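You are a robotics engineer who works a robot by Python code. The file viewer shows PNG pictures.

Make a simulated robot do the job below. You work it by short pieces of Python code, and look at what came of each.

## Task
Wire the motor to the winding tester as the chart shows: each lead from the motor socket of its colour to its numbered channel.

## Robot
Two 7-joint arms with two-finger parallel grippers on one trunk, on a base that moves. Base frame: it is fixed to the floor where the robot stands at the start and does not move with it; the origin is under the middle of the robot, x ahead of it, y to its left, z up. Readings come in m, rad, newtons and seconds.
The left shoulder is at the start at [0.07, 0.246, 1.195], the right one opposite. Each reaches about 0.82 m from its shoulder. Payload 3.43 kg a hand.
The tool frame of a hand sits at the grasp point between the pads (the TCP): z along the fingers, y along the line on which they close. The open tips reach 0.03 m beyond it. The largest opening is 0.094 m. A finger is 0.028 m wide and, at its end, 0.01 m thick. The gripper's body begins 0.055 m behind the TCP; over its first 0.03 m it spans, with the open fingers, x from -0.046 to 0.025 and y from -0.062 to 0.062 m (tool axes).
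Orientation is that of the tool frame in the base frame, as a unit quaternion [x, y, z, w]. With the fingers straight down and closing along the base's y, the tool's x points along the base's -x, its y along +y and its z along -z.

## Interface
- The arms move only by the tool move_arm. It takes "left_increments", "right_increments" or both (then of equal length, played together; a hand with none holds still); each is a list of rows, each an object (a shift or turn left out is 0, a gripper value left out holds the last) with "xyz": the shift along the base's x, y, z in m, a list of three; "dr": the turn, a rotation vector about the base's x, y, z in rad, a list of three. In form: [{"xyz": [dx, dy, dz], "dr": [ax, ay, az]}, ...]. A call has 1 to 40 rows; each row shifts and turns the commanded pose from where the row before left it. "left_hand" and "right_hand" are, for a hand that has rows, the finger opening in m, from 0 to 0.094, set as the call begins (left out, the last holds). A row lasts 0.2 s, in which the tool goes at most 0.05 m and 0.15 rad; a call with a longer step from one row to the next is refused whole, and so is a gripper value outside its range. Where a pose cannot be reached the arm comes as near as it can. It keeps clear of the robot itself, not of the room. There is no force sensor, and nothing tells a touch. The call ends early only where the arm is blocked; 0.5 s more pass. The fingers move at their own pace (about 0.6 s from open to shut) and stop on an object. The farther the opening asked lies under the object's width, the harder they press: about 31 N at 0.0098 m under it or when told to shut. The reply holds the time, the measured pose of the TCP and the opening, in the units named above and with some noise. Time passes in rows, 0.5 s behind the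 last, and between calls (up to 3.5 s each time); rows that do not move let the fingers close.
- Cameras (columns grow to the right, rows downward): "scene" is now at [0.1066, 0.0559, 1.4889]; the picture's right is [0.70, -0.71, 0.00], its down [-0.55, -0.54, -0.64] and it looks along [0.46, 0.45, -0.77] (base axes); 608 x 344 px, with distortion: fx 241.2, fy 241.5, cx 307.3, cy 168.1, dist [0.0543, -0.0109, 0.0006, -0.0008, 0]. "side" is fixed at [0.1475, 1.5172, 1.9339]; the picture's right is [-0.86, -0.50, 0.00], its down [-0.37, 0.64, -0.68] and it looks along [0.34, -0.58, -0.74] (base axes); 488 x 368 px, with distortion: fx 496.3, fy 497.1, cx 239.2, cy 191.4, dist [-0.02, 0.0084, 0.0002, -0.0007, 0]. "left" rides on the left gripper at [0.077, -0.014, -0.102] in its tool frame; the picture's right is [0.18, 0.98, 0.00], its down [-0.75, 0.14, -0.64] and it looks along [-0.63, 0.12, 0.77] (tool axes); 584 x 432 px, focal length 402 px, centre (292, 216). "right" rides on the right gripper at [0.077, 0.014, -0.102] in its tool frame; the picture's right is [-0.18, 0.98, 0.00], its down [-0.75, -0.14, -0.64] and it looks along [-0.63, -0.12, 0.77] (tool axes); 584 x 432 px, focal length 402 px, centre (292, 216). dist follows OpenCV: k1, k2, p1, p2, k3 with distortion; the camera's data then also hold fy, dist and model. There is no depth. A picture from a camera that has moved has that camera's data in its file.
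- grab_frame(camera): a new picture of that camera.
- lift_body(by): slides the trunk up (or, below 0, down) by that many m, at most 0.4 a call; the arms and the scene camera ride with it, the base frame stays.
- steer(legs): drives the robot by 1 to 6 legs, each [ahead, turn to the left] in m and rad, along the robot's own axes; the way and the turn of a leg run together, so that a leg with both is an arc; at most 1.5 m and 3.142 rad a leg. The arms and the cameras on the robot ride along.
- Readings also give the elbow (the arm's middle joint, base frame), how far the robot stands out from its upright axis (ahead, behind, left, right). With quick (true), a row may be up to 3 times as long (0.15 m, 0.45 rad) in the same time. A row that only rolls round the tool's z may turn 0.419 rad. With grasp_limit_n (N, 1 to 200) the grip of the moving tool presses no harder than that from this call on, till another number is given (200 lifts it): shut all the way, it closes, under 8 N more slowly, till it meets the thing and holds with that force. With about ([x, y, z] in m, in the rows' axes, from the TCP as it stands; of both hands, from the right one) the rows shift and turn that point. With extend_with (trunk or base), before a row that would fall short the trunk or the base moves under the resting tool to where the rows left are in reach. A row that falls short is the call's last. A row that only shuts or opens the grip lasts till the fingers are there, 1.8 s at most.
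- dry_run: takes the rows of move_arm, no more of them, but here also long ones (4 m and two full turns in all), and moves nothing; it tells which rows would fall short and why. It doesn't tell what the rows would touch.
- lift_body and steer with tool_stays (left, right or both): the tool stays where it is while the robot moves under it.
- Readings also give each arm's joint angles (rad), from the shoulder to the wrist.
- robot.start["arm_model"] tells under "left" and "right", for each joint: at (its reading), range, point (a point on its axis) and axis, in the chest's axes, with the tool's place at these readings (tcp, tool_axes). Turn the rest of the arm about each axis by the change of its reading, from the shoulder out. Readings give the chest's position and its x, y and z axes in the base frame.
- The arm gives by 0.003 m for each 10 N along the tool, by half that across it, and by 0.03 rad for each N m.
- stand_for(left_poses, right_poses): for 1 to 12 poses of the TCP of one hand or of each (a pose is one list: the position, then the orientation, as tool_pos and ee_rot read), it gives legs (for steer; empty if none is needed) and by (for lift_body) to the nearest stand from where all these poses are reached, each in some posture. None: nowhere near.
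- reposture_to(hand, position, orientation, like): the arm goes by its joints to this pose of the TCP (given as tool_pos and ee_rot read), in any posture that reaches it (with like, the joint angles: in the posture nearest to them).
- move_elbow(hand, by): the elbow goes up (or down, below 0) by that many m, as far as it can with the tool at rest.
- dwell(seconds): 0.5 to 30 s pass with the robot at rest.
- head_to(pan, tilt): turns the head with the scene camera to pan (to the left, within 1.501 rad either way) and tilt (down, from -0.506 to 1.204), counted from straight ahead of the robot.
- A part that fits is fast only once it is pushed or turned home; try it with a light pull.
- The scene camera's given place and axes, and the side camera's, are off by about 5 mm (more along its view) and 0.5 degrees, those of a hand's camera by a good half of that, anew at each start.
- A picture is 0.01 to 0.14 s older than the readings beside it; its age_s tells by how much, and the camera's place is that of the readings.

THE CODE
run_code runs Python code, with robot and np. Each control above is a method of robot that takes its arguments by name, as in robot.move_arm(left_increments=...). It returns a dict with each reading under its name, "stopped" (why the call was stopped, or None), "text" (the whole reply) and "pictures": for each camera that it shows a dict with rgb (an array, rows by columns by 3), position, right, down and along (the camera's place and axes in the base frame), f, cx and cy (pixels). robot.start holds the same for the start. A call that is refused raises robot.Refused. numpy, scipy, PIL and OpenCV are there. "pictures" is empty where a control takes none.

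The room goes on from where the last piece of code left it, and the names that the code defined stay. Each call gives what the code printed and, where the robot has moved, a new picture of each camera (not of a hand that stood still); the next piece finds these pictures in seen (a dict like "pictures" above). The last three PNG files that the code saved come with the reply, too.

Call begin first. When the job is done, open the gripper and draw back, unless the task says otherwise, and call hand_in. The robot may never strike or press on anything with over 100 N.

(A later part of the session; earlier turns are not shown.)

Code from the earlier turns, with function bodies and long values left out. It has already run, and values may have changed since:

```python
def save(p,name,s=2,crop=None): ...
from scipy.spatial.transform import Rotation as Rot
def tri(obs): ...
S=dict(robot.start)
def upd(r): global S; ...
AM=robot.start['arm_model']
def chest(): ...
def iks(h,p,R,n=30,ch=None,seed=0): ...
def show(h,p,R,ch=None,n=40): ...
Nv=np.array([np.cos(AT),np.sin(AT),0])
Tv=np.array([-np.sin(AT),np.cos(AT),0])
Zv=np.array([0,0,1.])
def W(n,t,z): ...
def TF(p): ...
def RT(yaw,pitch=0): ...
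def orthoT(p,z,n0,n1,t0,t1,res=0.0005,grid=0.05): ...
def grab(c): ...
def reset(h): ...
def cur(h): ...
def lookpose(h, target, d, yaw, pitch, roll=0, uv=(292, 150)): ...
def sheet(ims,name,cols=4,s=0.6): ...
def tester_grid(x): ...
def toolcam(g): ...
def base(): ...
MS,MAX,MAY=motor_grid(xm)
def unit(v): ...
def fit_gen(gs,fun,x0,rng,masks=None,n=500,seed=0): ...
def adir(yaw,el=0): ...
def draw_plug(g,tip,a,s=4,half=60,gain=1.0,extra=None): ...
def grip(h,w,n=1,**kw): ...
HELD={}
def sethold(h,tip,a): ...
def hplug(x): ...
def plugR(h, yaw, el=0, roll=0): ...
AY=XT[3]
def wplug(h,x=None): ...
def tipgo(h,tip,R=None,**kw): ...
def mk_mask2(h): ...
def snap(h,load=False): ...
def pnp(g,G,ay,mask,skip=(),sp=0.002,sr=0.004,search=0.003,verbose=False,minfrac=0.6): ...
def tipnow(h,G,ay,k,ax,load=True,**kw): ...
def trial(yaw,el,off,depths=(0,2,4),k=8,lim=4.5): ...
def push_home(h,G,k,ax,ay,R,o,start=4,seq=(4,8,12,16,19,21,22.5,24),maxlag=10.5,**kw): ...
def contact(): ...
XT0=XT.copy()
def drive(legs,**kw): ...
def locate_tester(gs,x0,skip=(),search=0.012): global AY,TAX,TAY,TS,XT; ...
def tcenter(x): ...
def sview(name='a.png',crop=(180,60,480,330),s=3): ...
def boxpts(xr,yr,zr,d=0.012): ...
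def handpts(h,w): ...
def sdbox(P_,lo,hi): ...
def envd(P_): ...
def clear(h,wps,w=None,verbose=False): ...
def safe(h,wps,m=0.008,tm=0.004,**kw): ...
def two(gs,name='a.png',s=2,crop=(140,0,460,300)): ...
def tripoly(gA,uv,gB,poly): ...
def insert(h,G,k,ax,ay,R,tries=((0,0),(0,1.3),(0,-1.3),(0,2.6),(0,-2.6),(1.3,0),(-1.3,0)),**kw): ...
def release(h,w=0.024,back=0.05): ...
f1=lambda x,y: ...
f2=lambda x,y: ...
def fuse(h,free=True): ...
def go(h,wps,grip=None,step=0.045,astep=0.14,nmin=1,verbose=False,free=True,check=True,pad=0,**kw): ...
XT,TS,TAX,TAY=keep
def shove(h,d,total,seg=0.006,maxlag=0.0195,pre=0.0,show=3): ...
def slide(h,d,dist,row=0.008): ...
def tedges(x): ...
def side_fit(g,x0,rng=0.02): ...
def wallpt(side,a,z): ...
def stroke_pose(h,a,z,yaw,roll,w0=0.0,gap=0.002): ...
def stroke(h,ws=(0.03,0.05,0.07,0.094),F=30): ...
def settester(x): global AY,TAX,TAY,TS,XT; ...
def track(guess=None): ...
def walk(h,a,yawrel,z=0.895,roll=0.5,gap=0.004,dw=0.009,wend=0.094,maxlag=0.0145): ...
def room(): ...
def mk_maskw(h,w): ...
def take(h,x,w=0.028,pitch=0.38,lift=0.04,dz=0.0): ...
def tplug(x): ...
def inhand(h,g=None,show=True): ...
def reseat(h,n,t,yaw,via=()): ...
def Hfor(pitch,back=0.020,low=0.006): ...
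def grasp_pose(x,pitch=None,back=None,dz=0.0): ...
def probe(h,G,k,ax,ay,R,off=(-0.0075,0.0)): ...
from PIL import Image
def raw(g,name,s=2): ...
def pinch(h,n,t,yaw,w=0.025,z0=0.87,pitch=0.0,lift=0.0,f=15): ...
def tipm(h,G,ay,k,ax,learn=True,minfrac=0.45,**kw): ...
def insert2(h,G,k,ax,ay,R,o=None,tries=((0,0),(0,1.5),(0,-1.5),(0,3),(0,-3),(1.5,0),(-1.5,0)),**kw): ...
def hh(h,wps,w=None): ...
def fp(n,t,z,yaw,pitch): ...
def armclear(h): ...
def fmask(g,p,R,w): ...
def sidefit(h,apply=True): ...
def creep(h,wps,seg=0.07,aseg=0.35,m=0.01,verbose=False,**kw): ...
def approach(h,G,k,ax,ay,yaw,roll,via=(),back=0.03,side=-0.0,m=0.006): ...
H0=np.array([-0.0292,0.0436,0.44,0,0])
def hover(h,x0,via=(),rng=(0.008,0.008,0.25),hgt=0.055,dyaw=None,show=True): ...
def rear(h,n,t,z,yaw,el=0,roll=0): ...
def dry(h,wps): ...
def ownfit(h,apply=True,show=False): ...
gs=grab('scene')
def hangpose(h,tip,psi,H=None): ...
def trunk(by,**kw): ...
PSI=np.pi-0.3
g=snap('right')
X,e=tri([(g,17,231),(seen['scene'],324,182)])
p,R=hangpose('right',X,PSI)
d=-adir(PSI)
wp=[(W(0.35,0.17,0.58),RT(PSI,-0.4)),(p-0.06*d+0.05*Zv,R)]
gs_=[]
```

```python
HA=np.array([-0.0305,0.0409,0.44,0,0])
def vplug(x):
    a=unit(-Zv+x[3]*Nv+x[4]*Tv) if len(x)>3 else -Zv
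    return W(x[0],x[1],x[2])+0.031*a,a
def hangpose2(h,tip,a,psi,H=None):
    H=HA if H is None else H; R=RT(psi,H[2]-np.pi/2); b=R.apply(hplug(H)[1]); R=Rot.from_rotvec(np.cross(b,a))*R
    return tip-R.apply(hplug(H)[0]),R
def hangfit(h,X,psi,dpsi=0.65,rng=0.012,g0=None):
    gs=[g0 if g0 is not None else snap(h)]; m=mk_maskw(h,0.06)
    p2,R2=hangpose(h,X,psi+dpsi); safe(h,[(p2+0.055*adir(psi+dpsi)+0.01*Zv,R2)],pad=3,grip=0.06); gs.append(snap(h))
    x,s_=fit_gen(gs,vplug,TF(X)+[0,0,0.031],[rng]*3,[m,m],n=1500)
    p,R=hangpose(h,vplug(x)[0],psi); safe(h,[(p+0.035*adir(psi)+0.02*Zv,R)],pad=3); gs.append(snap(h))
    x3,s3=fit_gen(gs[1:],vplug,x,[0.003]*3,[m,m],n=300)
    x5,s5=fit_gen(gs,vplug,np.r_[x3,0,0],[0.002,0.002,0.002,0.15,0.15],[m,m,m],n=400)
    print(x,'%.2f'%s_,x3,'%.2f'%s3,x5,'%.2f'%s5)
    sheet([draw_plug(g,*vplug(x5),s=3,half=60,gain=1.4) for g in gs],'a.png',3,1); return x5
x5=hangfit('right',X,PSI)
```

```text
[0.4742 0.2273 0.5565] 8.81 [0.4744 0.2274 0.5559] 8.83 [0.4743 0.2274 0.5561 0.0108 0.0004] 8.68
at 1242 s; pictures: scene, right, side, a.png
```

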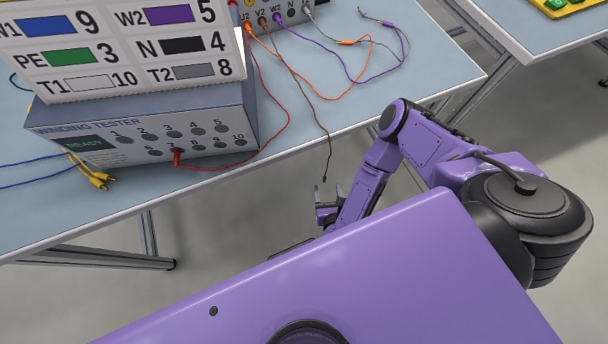

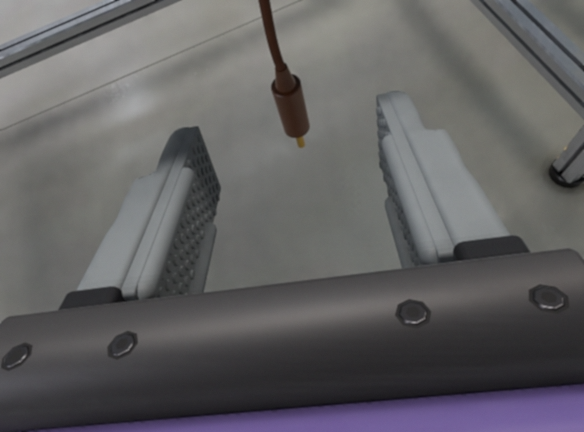

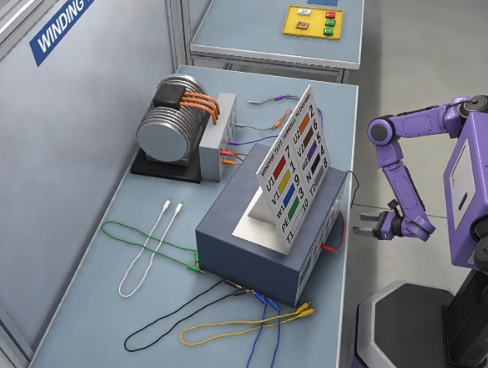

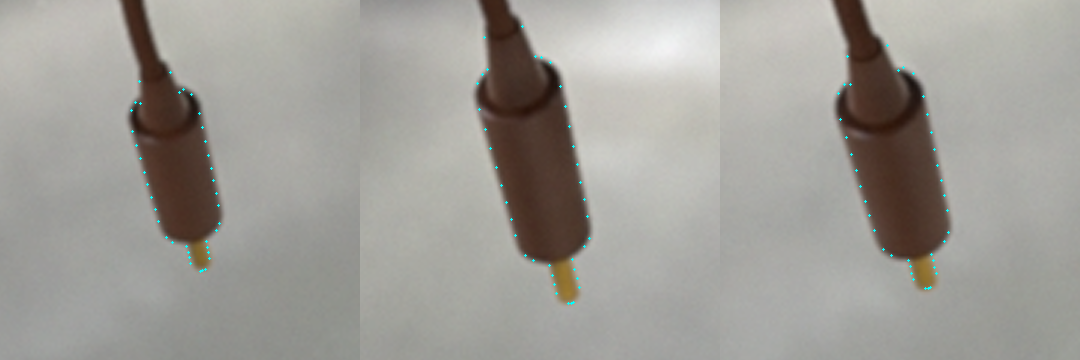

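```python
def hangtake(h,x5,psi,w=0.03):
    tip,a=vplug(x5); p,R=hangpose2(h,tip,a,psi)
    go(h,[(p+0.02*adir(psi)+0.004*Zv,R)],grip=w,step=0.02); go(h,[(p,R)],step=0.01,pad=2); g0=snap(h)
    grip(h,0.0,1,grasp_limit_n=6); wd=grip(h,0.0,2,grasp_limit_n=200); sethold(h,tip,a); print('width',wd,HELD[h])
    g=snap(h); sheet([draw_plug(toolcam(q),*hplug(HELD[h]),gain=1.4) for q in(g0,g)],'a.png',2,1); return 0.0095<wd<0.0125
def rearR(h,n,t,z,R):
    t_,a_=hplug(HELD[h]); return W(n,t,z)-R.apply(t_-0.056*a_),R
ok=hangtake('right',x5,PSI)
wp=[rearR('right',0.465,0.227,0.605,RT(PSI,-1.05)),rearR('right',0.44,0.23,0.66,RT(2.3,-0.6)),rearR('right',0.43,0.23,0.71,RT(1.7,0.0))]
print(ok,clear('right',wp),dry('right',wp))
```

```text
width 0.011 [-0.0304  0.0411  0.4408  0.      0.    ]
True {'table': 0.018} ok
at 1246 s; pictures: scene, right, side, a.png
```

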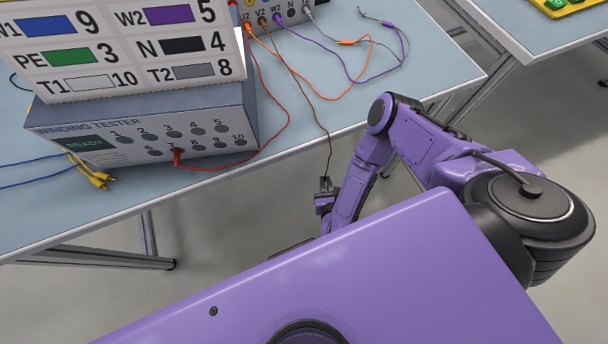

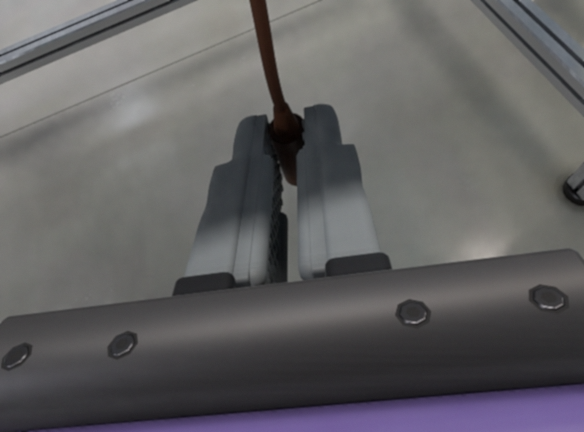

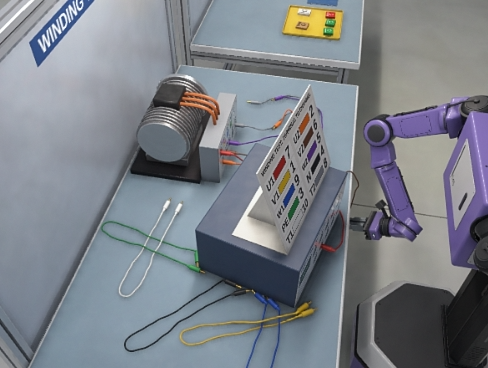

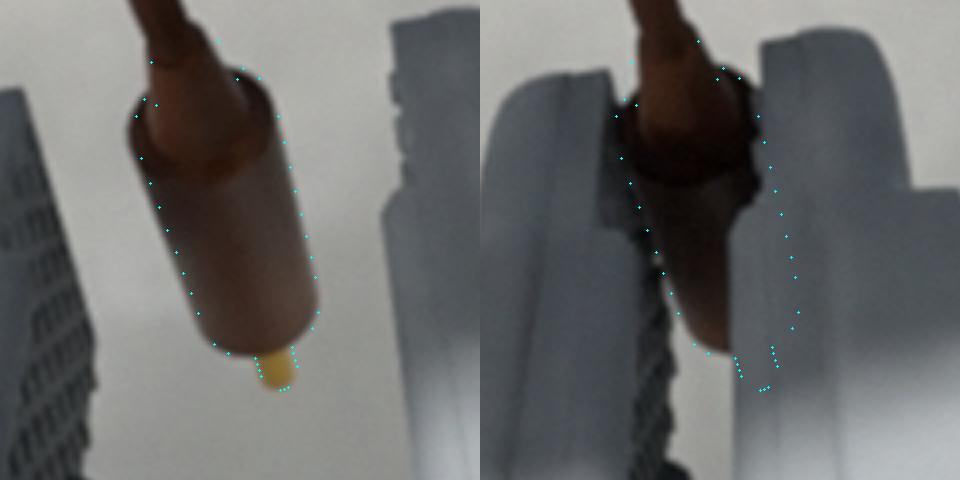

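```python
CH={'red':7,'yellow':1,'blue':9,'green':3,'white':10,'orange':2,'brown':6,'purple':5,'black':4,'grey':8}
def route(col,x,out=0.0405):
    G,ax,ay=tester_grid(np.array(x)); A=MS[col]-0.0405*MAX; B=G[CH[col]]-out*ax
    F=G[10]-0.036*ay-0.002*ax; K=F+0.284*ax
    pts=[A]+([K] if (A-K)@ay>0 else [])+[F,B]
    L=sum(np.linalg.norm((pts[i+1]-pts[i])[:2]) for i in range(len(pts)-1)); return np.hypot(L,A[2]-B[2])
XF=XT.copy(); XF[:4]=[0.556,0.268,0.8455,-0.024]
for col in CH: print(col,'now %.3f (approach %.3f)  final %.3f  orig %.3f'%(route(col,XT),route(col,XT,0.066),route(col,XF),route(col,np.r_[XT0[:4],XT[4:]])))
creep('right',wp,seg=0.1,aseg=0.5,step=0.02); trunk(0.15,tool_stays='right')
creep('right',[rearR('right',0.43,0.25,0.79,RT(1.4,0.44)),rearR('right',0.435,0.33,0.85,plugR('right',1.0,0,0.2))],seg=0.1,aseg=0.5,step=0.02,verbose=True)
```

```text
red now 0.528 (approach 0.535)  final 0.563  orig 0.585
yellow now 0.604 (approach 0.609)  final 0.585  orig 0.604
blue now 0.470 (approach 0.483)  final 0.403  orig 0.408
green now 0.554 (approach 0.562)  final 0.467  orig 0.446
white now 0.481 (approach 0.501)  final 0.379  orig 0.356
orange now 0.555 (approach 0.561)  final 0.564  orig 0.585
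brown now 0.589 (approach 0.595)  final 0.543  orig 0.559
purple now 0.461 (approach 0.477)  final 0.384  orig 0.367
black now 0.526 (approach 0.537)  final 0.432  orig 0.410
grey now 0.572 (approach 0.582)  final 0.463  orig 0.438
trunk 1.1928
[0.43 0.26 0.77] elbow [ 0.33 -0.06  1.12] {} [ 1.19  1.05  1.15  2.19 -1.89 -1.05  0.03]
[0.43 0.26 0.81] elbow [ 0.29 -0.09  1.14] {} [ 1.23  1.23  1.18  2.29 -1.84 -0.83 -0.05]
[0.45 0.34 0.87] elbow [ 0.34 -0.06  1.14] {} [ 1.29  1.04  1.31  2.35 -1.76 -0.98  0.66]
at 1259 s; pictures: scene, right, left, side
```

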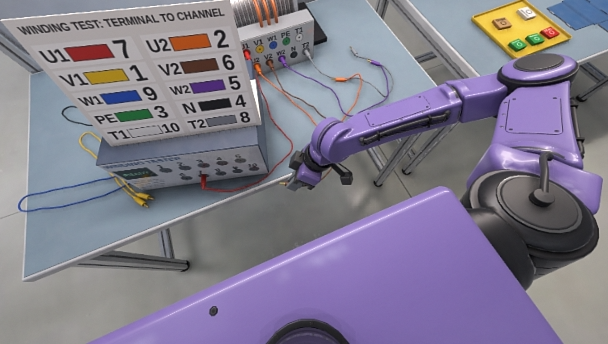

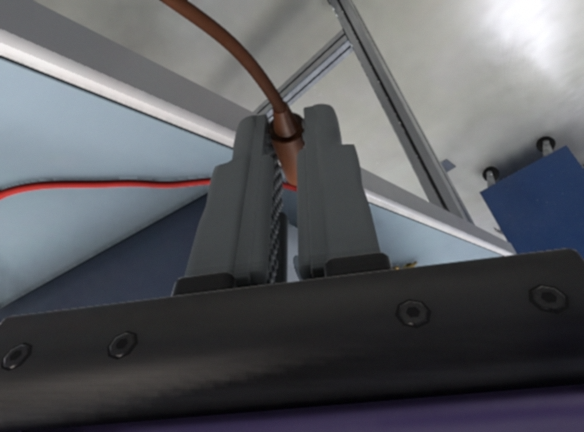

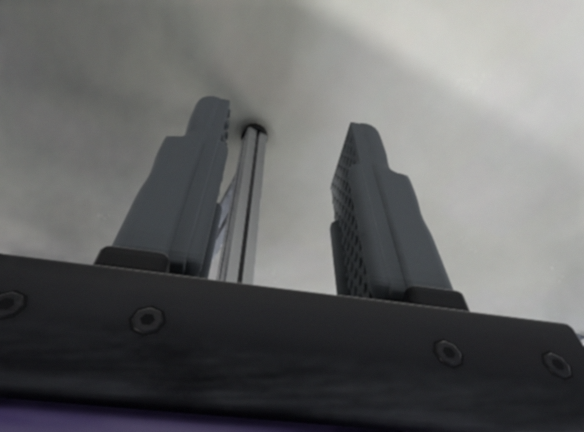

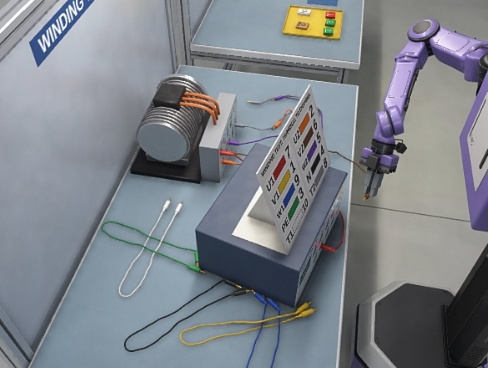

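```python
def tfront(h,lat,out,z,yaw,roll):
    P=TS[10]+TAY*lat-TAX*out; P=TF(P); return rear(h,P[0],P[1],z,yaw,0,roll)
creep('right',[tfront('right',0.02,0.09,0.87,0.6,0.3),tfront('right',0.10,0.08,0.875,0.1,0.3),tfront('right',0.15,0.072,0.875,AY,0.35)],seg=0.1,aseg=0.5,step=0.02,m=0.006)
gs=grab('scene'); save(gs,'a.png',4,crop=(100,20,420,240))
```

```text
at 1265 s; pictures: scene, right, side, a.png
```

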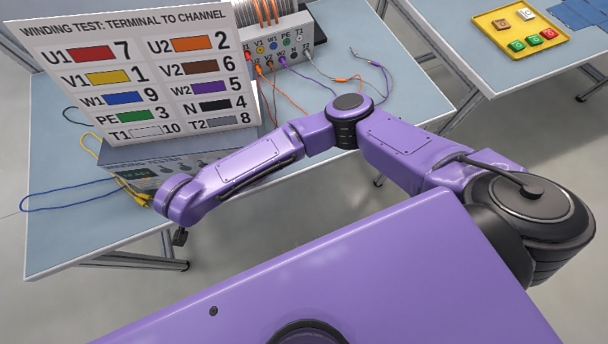

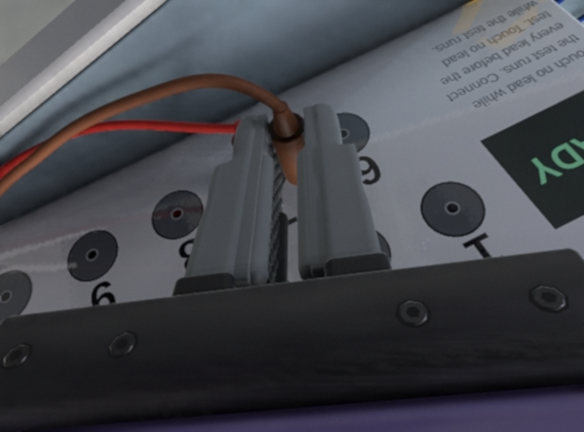

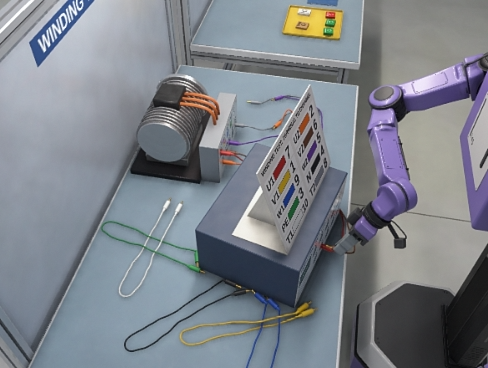

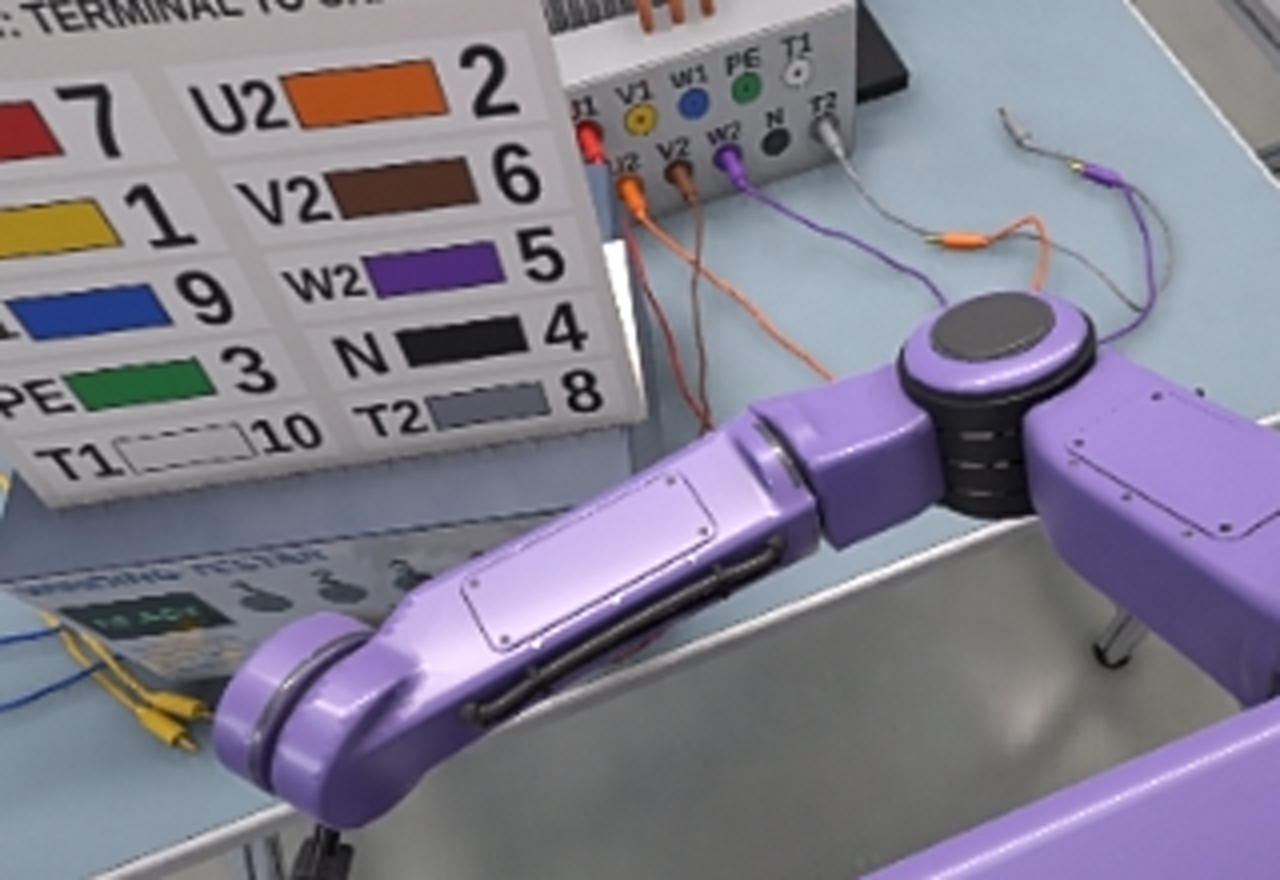

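```python
creep('right',[tfront('right',0.184,0.069,0.868,AY,0.35)],step=0.012,m=0.006)
R,o=approach('right',TS,6,TAX,TAY,AY,0.35,back=0.010)
gs=grab('scene'); save(gs,'a.png',4,crop=(100,20,420,240))
```

```text
clear {'tester': 0.004, 'table': 0.031}
pnp [8] [0.61 0.71 0.04] [ 0.0001 -0.0001  0.0003] rms 0.0
approach [-10.48   0.53   1.14] 1
at 1267 s; pictures: scene, right, side, a.png
```

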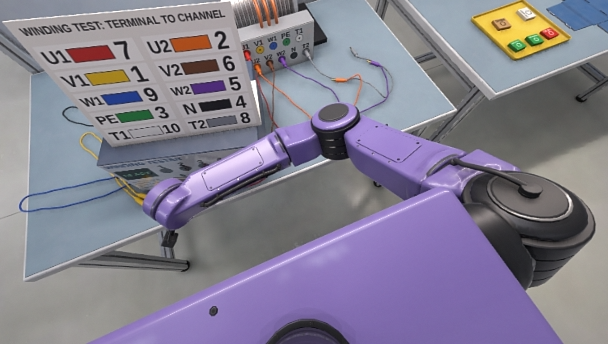

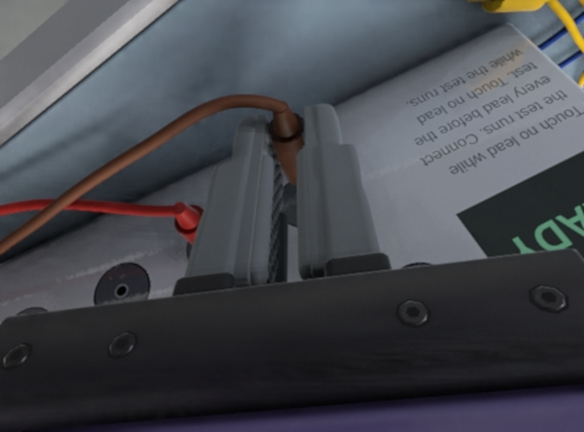

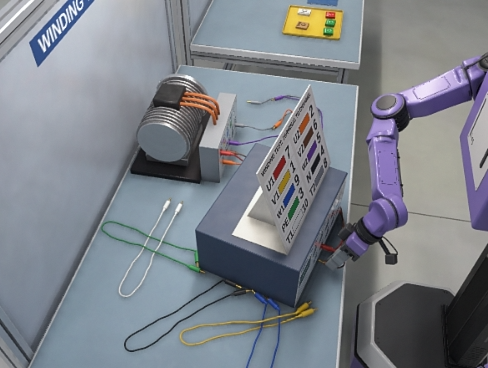

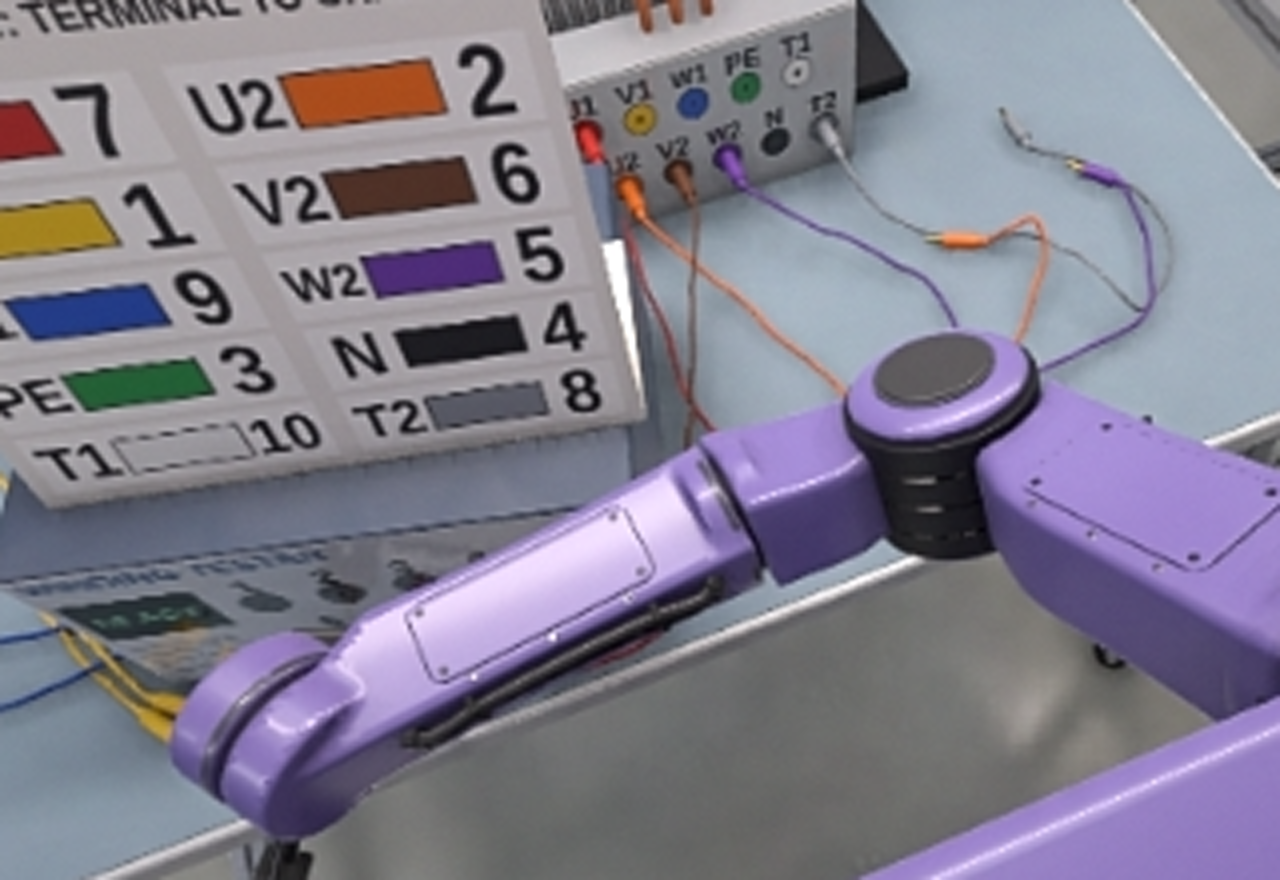

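```python
print(armclear('right'),TF(np.array(S['right_elbow'])),S['right_joint angles'])
ok=insert2('right',TS,6,TAX,TAY,R,o=o*0.5)
if ok:
    release('right',back=0.06)
    creep('right',[(W(0.42,0.42,0.97),RT(0.0,0.3)),(W(0.45,0.1,1.0),RT(0.3,0.0))],seg=0.15,grip=0.06)
    gs=grab('scene'); save(gs,'a.png',4,crop=(0,0,420,290))
```

```text
{} [0.4334 0.2435 1.069 ] [1.115, -0.136, 1.464, 1.489, -2.077, -1.623, 2.555]
 aligned? [-5.4  -0.16 -0.09] 1
 try 0 0 [ 4.49 -1.22  0.66] 1
  cmd 9 real [ 8.54 -1.32  0.54] 1 rot [-0.002 -0.002 -0.003] 0.0112
  cmd 13 real [ 9.39 -0.82  1.11] 1 rot [-0.001  0.001 -0.005] 0.0113
  cmd 17 real [10.18 -0.57  1.46] 1 rot [0.002 0.007 0.   ] 0.0113
  cmd 20 real [14.73 -0.59  1.19] 1 rot [-0.001  0.007 -0.001] 0.0112
  cmd 22.5 real [14.77 -0.54  1.42] 1 rot [ 0.003  0.01  -0.   ] 0.0112
 relaxed 14.88, light pull: depth [14.71 -0.59  1.5 ]
 seated 6 14.77
Traceback (most recent call last):
  File "code173", line 6, in <module>
    creep('right',[(W(0.42,0.42,0.97),RT(0.0,0.3)),(W(0.45,0.1,1.0),RT(0.3,0.0))],seg=0.15,grip=0.06)
    ~~~~~^^^^^^^^^^^^^^^^^^^^^^^^^^^^^^^^^^^^^^^^^^^^^^^^^^^^^^^^^^^^^^^^^^^^^^^^^^^^^^^^^^^^^^^^^^^^
  File "code145", line 10, in creep
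    safe(h,wp,m=m,**kw); ac=armclear(h)
    ~~~~^^^^^^^^^^^^^^^
  File "code58", line 40, in safe
    return go(h,wps,**kw)
  File "code82", line 16, in go
    if 'fall short' in t: raise Fail(t)
                          ^^^^^^^^^^^^^
Fail: right hand would fall short: row 1 (row 1: joint 4 at its end (1 is at the shoulder); short by 0.109 m and 0.14 rad; the last pose is in reach with the trunk moved by -0.1 m; with extend_with the robot looks for a place from which the rows are in reach)
at 1280 s; pictures: scene, right, side
```

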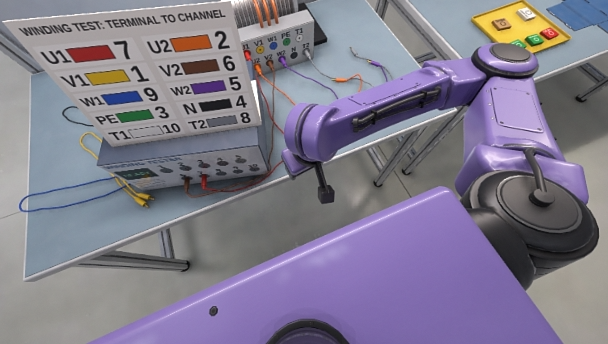

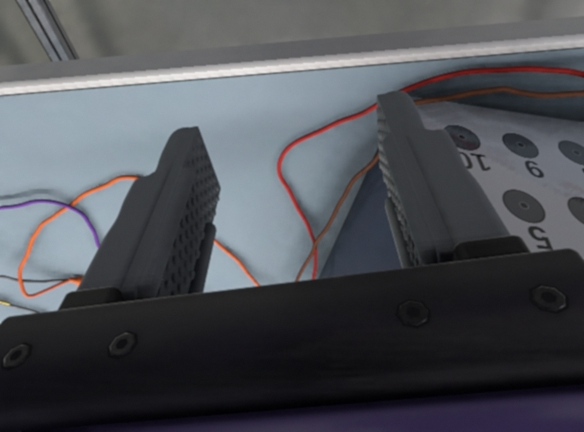

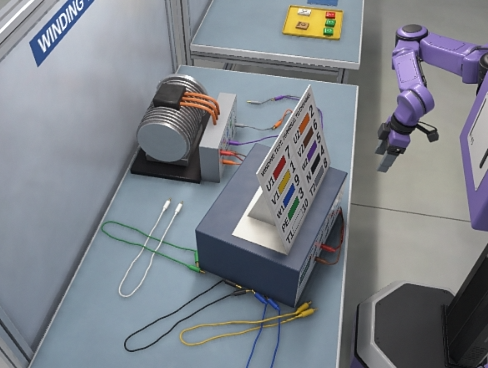

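```python
creep('right',[(W(0.53,0.22,1.0),RT(0.1,0.1))],seg=0.15)
creep('left',[(W(0.33,0.95,0.80),RT(0.0,0.0)),(W(0.40,0.97,0.98),RT(-0.3,0.0)),(W(0.55,0.92,1.03),RT(-0.5,-0.15))],seg=0.15,grip=0.094,verbose=True); go('left',[(None,None)],pad=2)
gL=snap('left'); Image.fromarray(orthoT(gL,0.804,0.48,1.0,0.58,1.12,res=0.0005)).save('a.png')
```

```text
[0.26 0.92 0.76] elbow [0.18 0.95 1.28] {} [ 0.13  1.95  1.69  2.12 -2.05 -0.34  0.89]
[0.33 0.95 0.8 ] elbow [0.19 0.94 1.3 ] {} [ 0.06  2.02  1.96  2.05 -1.41 -0.46  0.26]
[0.37 0.96 0.89] elbow [0.16 0.92 1.34] {} [ 0.26  2.2   2.01  2.1  -1.04 -0.74 -0.04]
[0.4  0.97 0.98] elbow [0.14 0.9  1.37] {} [ 0.36  2.33  2.17  2.08 -0.78 -1.04 -0.19]
[0.47 0.95 1.  ] elbow [0.19 0.92 1.34] {} [ 0.19  2.13  2.56  1.93 -0.77 -1.37  0.04]
[0.55 0.92 1.03] elbow [0.25 0.95 1.17] {} [ 0.71  1.42  2.56  1.7  -0.81 -2.38  0.62]
at 1289 s; pictures: scene, right, left, side, a.png
```

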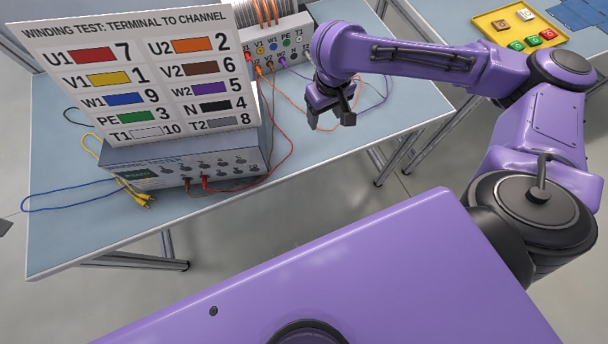

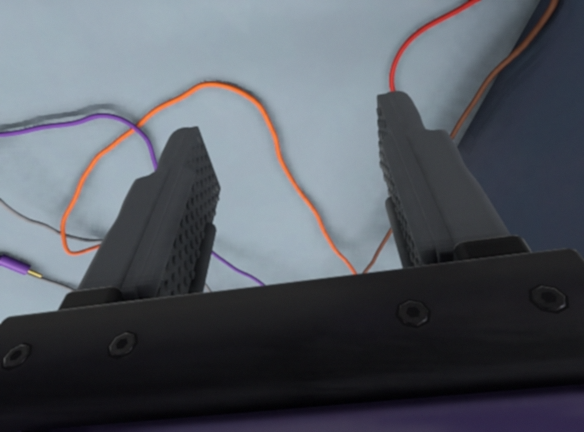

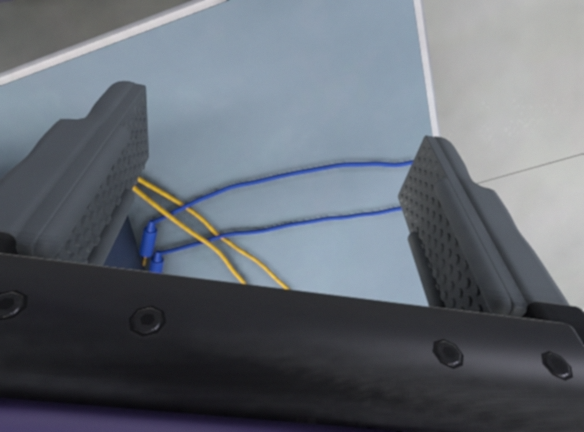

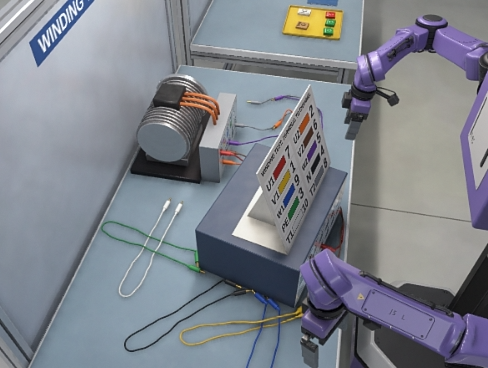

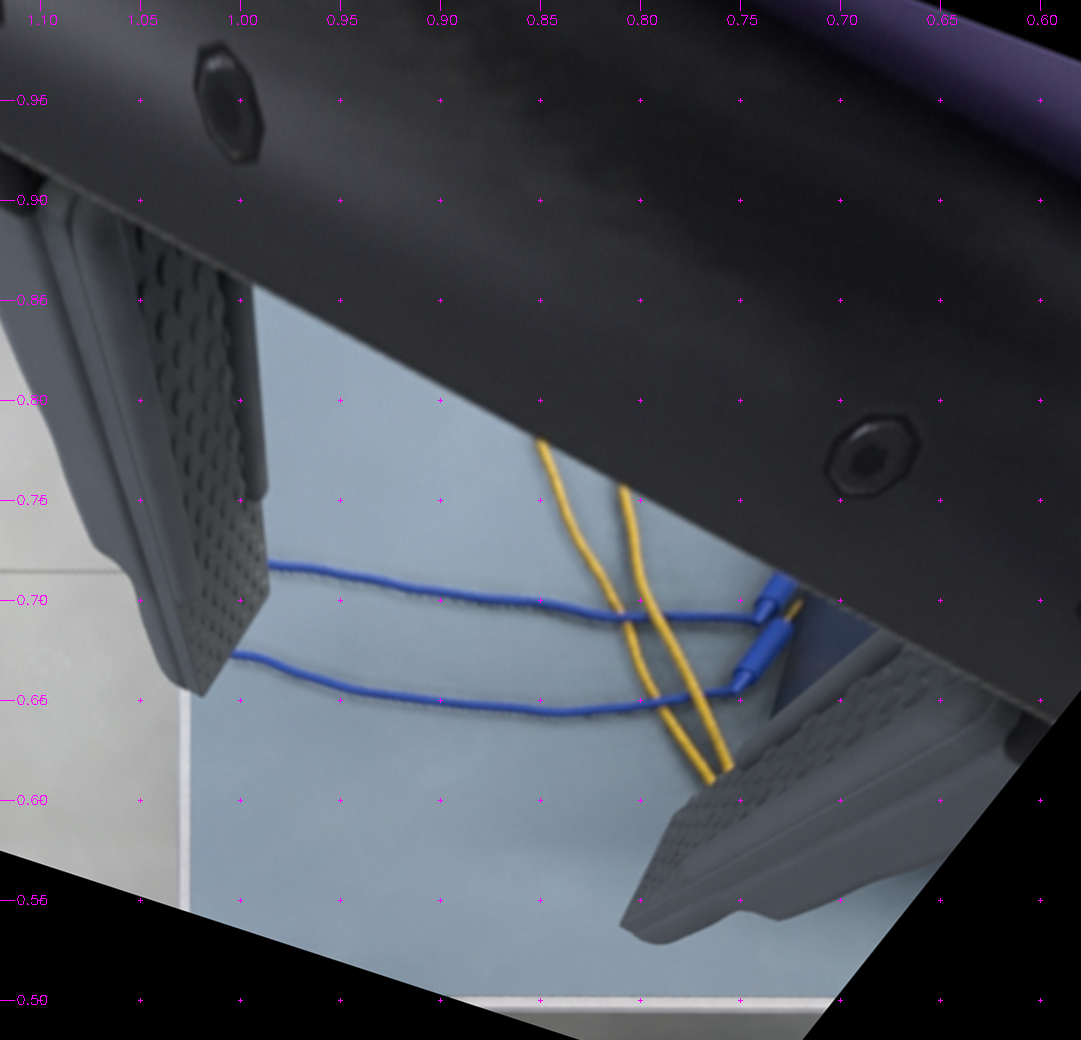

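```python
p,R=cur('left'); show('left',p,R,n=25)
r=upd(robot.move_elbow(hand='left',by=0.25)); reset('left'); print(TF(np.array(S['left_elbow'])),S['left_joint angles'])
```

```text
[ 0.76  1.42  2.52  1.7  -0.81 -2.37  0.61] elbow [-0.07  0.98  1.17] margin 0.05
[0.78 1.43 2.48 1.71 0.57 2.36 1.98] elbow [-0.07  0.98  1.17] margin 0.08
[0.86 1.44 2.39 1.7  0.6  2.33 2.  ] elbow [-0.07  0.98  1.18] margin 0.17
[0.93 1.45 2.32 1.7  0.62 2.32 2.02] elbow [-0.07  0.98  1.18] margin 0.25
[1.09 1.46 2.14 1.7  0.67 2.28 2.04] elbow [-0.08  0.98  1.19] margin 0.43
[ 1.7   1.48  1.49  1.7  -0.82 -2.19  0.5 ] elbow [-0.08  0.98  1.2 ] margin 0.67
[-1.1   1.67 -2.02  1.7  -0.82 -2.15  0.47] elbow [-0.08  0.98  1.21] margin 0.05
[2.72 1.34 0.32 1.7  1.1  1.93 2.23] elbow [-0.07  0.98  1.26] margin 0.25
[2.74 1.32 0.29 1.71 1.13 1.91 2.24] elbow [-0.07  0.98  1.26] margin 0.22
[ 2.76  1.3   0.25  1.7  -0.78 -1.88  0.31] elbow [-0.07  0.97  1.26] margin 0.20
[ 1.92 -0.33 -1.25  1.71 -2.49  1.56  0.94] elbow [0.24 0.71 1.29] margin 0.07
[ 2.04 -0.28 -1.13  1.71 -2.57  1.44  1.04] elbow [0.23 0.72 1.31] margin 0.12
[ 2.83  0.94 -0.09  1.7  -0.6  -1.48  0.03] elbow [-0.04  0.94  1.35] margin 0.13
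[ 2.67  0.42 -0.39  1.7  -0.07 -1.11 -0.5 ] elbow [0.05 0.86 1.42] margin 0.29
[ 2.58  0.23 -0.52  1.7   2.81  1.07  1.83] elbow [0.1  0.82 1.42] margin 0.05
[ 2.59  0.26 -0.5   1.71  2.77  1.07  1.86] elbow [0.09 0.83 1.42] margin 0.09
[0.2431 0.9502 1.2561] [2.745, 1.321, 0.293, 1.703, -0.778, -1.916, 0.332]
at 1292 s; pictures: scene, side
```

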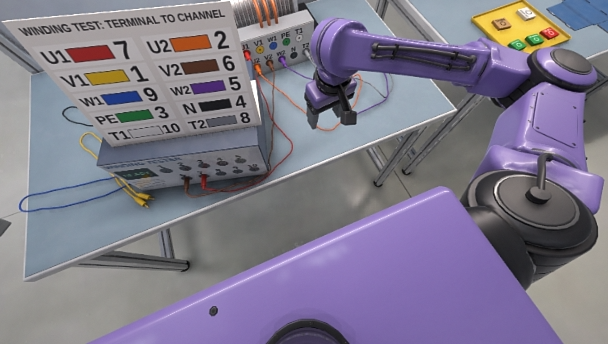

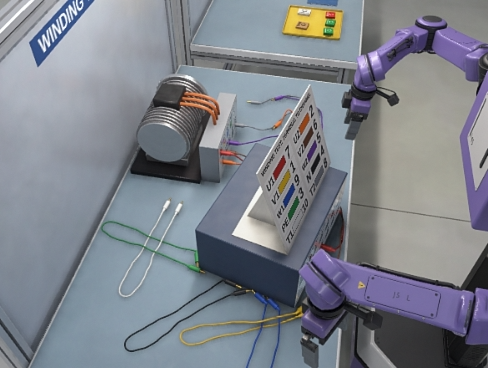

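```python
drive([[0.12,0]]); print(armclear('left'),armclear('right'))
pl,Rl=lookpose('left',W(0.88,0.78,0.8),0.36,-0.7,0.1,uv=(292,130)); print(TF(pl))
creep('left',[(pl,Rl)],seg=0.1,verbose=True); go('left',[(None,None)],pad=2)
gL=snap('left'); Image.fromarray(orthoT(gL,0.804,0.62,1.15,0.50,1.05,res=0.0005)).save('a.png')
gd=grab('side'); Image.fromarray(orthoT(gd,0.804,0.48,1.22,0.35,1.06,res=0.0007)).save('b.png')
```

```text
base (array([0.2323, 0.4227]), np.float64(-0.011289279820857312), np.float64(1.1947))
{} {}
[0.7852 0.8368 1.0066]
[0.73 0.88 1.02] elbow [0.41 0.93 1.28] {} [ 2.48  1.15  0.46  1.62 -0.76 -1.61  0.12]
[0.79 0.84 1.01] elbow [0.45 0.9  1.28] {} [ 2.27  1.02  0.61  1.49 -0.73 -1.41 -0.06]
at 1298 s; pictures: scene, right, left, side, a.png, b.png
```

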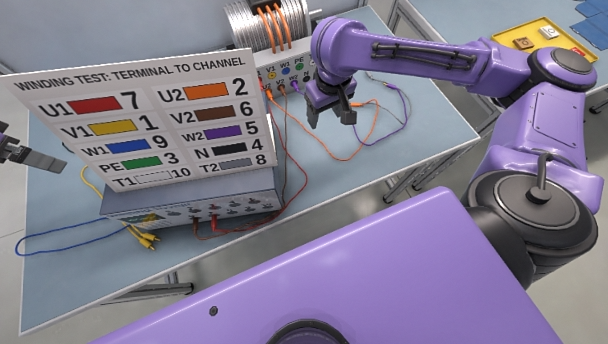

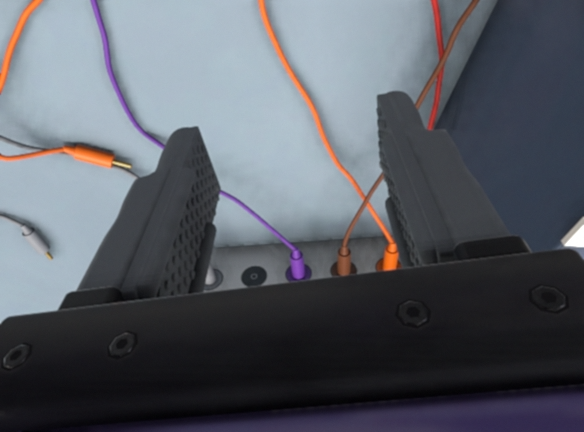

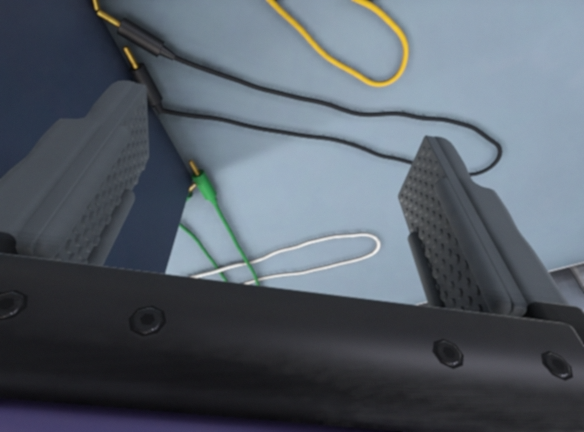

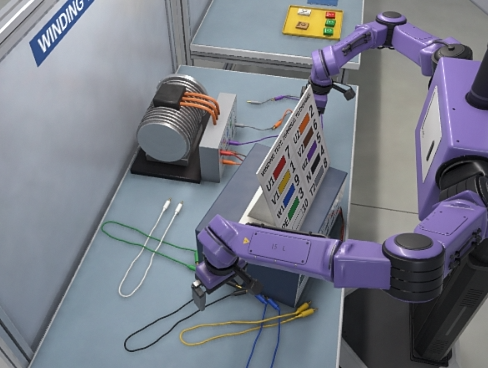

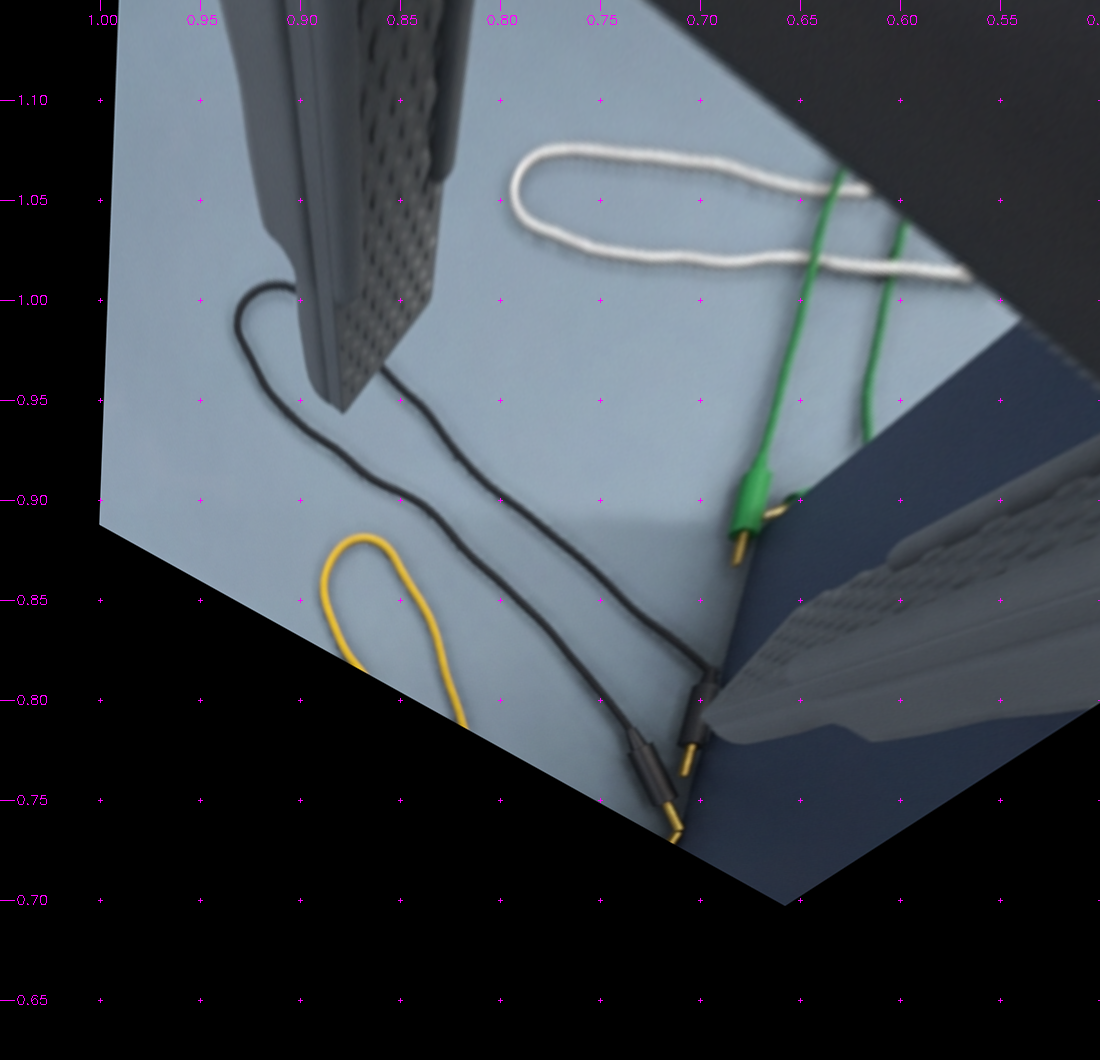

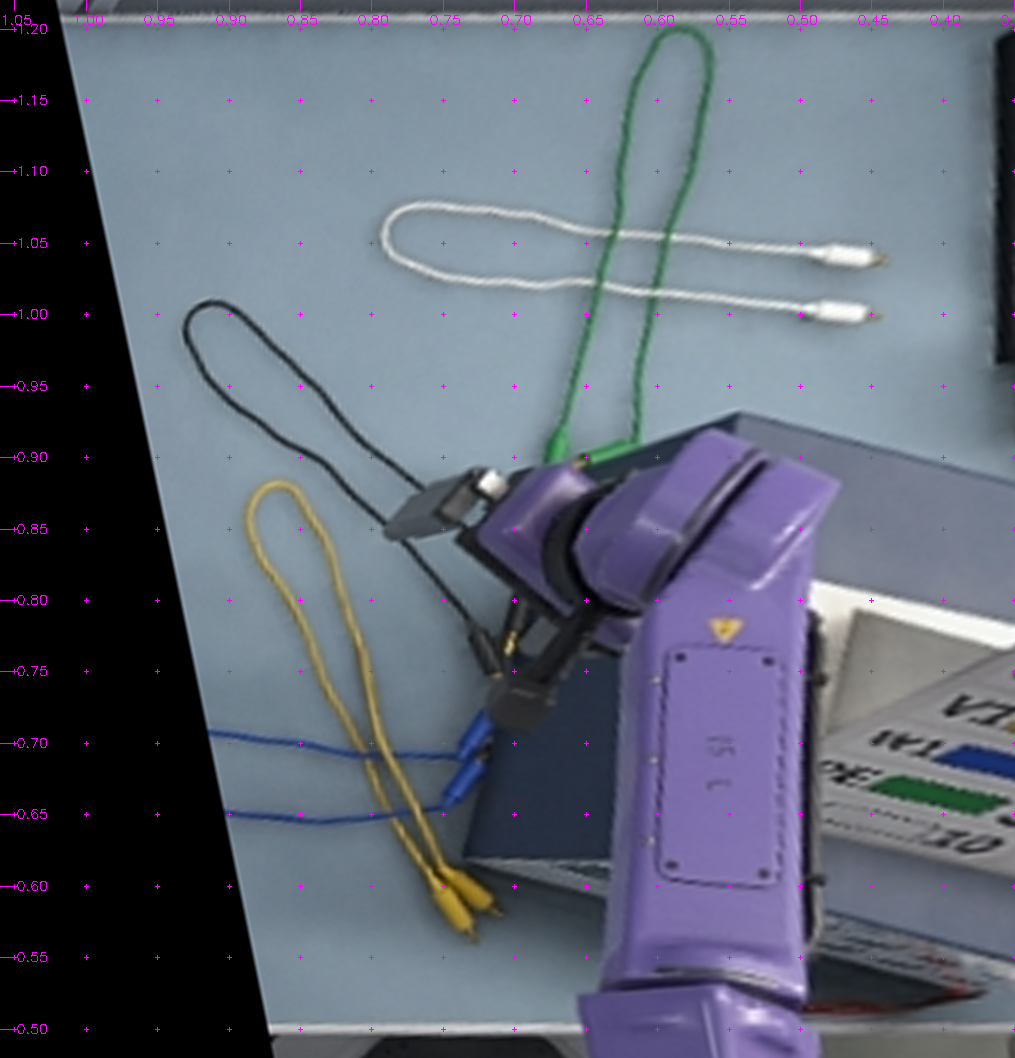

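```python
def RR(yaw,roll,pitch=0): return Rot.from_rotvec(adir(yaw)*roll)*RT(yaw,pitch)
pk=[(W(0.84,0.783,0.93),RT(-2.39,0)),(W(0.84,0.783,0.8306),RT(-2.39,0))]
up=[(W(0.83,0.80,1.0),RR(-2.0,0.2)),(W(0.81,0.79,1.25),RR(-1.7,0.7)),(W(0.79,0.78,1.46),RR(-1.57,0.9))]
for carry in ([(W(0.62,0.85,1.47),RR(-1.9,0.7)),(W(0.49,0.76,1.47),RR(-2.6,0.6)),(W(0.49,0.45,1.47),RR(-2.8,0.8)),(W(0.50,0.28,1.47),RR(-2.8,1.0)),(W(0.59,0.22,1.45),RR(-2.6,1.0))],
              [(W(0.62,0.85,1.47),RR(-1.57,0.5)),(W(0.49,0.76,1.47),RR(-1.57,0.0)),(W(0.49,0.45,1.47),RR(-1.57,0.0,0.3)),(W(0.50,0.28,1.47),RR(-1.57,0.1,0.6)),(W(0.59,0.22,1.45),RR(-1.57,0.4,0.7))]):
    print(dry('left',pk+up+carry),clear('left',pk+up+carry,0.02))
```

```text
left hand would fall short: row 7 (row 7: joint 1, 6 at its end (1 is at the shoulder); short by 0.042 m and 0.192 rad; another posture of the arm reaches the last pose;  {'table': 0.0, 'arm-chart': 0.028}
left hand would fall short: row 7, 8 (row 7: joint 1, 6 at its end (1 is at the shoulder); short by 0.151 m and 0.471 rad; another posture of the arm reaches the last pos {'table': 0.0, 'arm-chart': 0.028}
at 1298 s; pictures: scene, side
```

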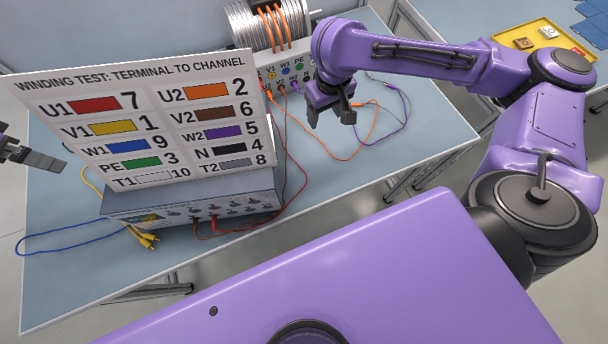

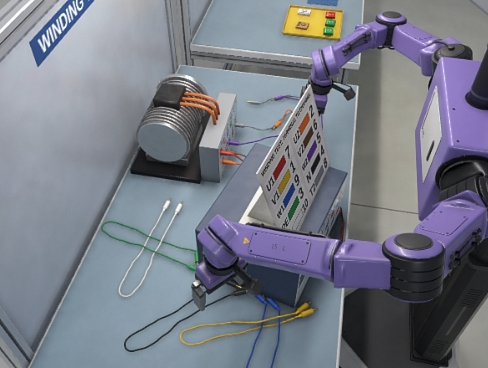

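```python
for roll in(0.9,1.2):
    up=[(W(0.83,0.80,1.0),RR(-2.0,0.2)),(W(0.81,0.79,1.25),RR(-1.7,0.7)),(W(0.79,0.78,1.46),RR(-1.57,roll))]
    carry=[(W(0.73,0.85,1.46),RR(-1.57,roll)),(W(0.71,0.65,1.42),RR(-1.8,roll)),(W(0.70,0.5,1.40),RR(-2.1,roll)),(W(0.70,0.38,1.38),RR(-2.3,roll)),(W(0.68,0.55,1.1),RR(-2.1,0.6)),(W(0.66,0.55,0.9),RR(-2.0,0.3))]
    print(dry('left',pk+up+carry))
```

```text
ok
ok
at 1298 s; pictures: scene, side
```

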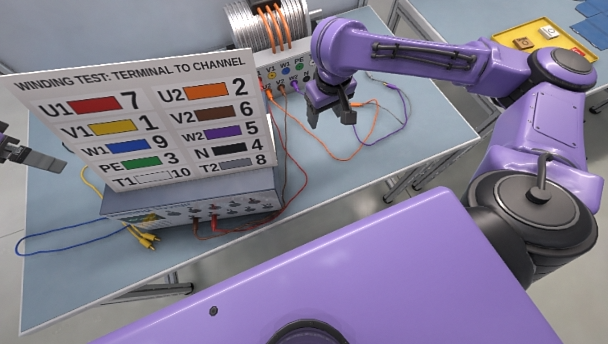

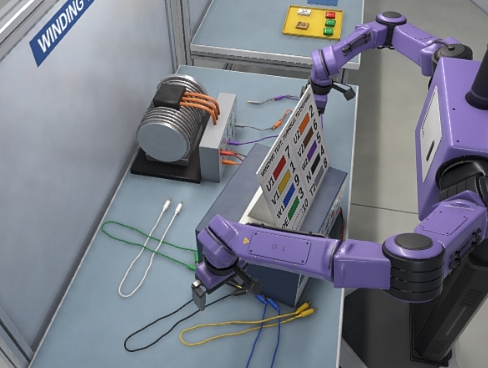

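```python
creep('left',[(W(0.83,0.81,0.96),RT(-1.6,0)),(W(0.84,0.783,0.875),RT(-2.3,0))],seg=0.1,aseg=0.5,grip=0.03,verbose=True); go('left',[(None,None)],pad=2)
gL=snap('left'); Image.fromarray(orthoT(gL,0.8024,0.72,0.90,0.68,0.88,res=0.00025,grid=0.02)).save('a.png')
```

```text
[0.81 0.82 0.98] elbow [0.49 0.88 1.27] {} [ 2.1   0.91  0.7   1.36 -0.7  -1.42 -0.51]
[0.83 0.81 0.96] elbow [0.51 0.86 1.25] {'chart': 0.055} [ 1.93  0.82  0.82  1.22 -0.74 -1.46 -0.93]
[0.84 0.8  0.92] elbow [0.53 0.85 1.23] {'chart': 0.044} [ 1.81  0.78  0.87  1.18 -0.8  -1.37 -1.29]
[0.84 0.78 0.88] elbow [0.54 0.84 1.21] {'chart': 0.033} [ 1.69  0.73  0.92  1.11 -0.84 -1.31 -1.66]
at 1303 s; pictures: scene, left, side, a.png
```

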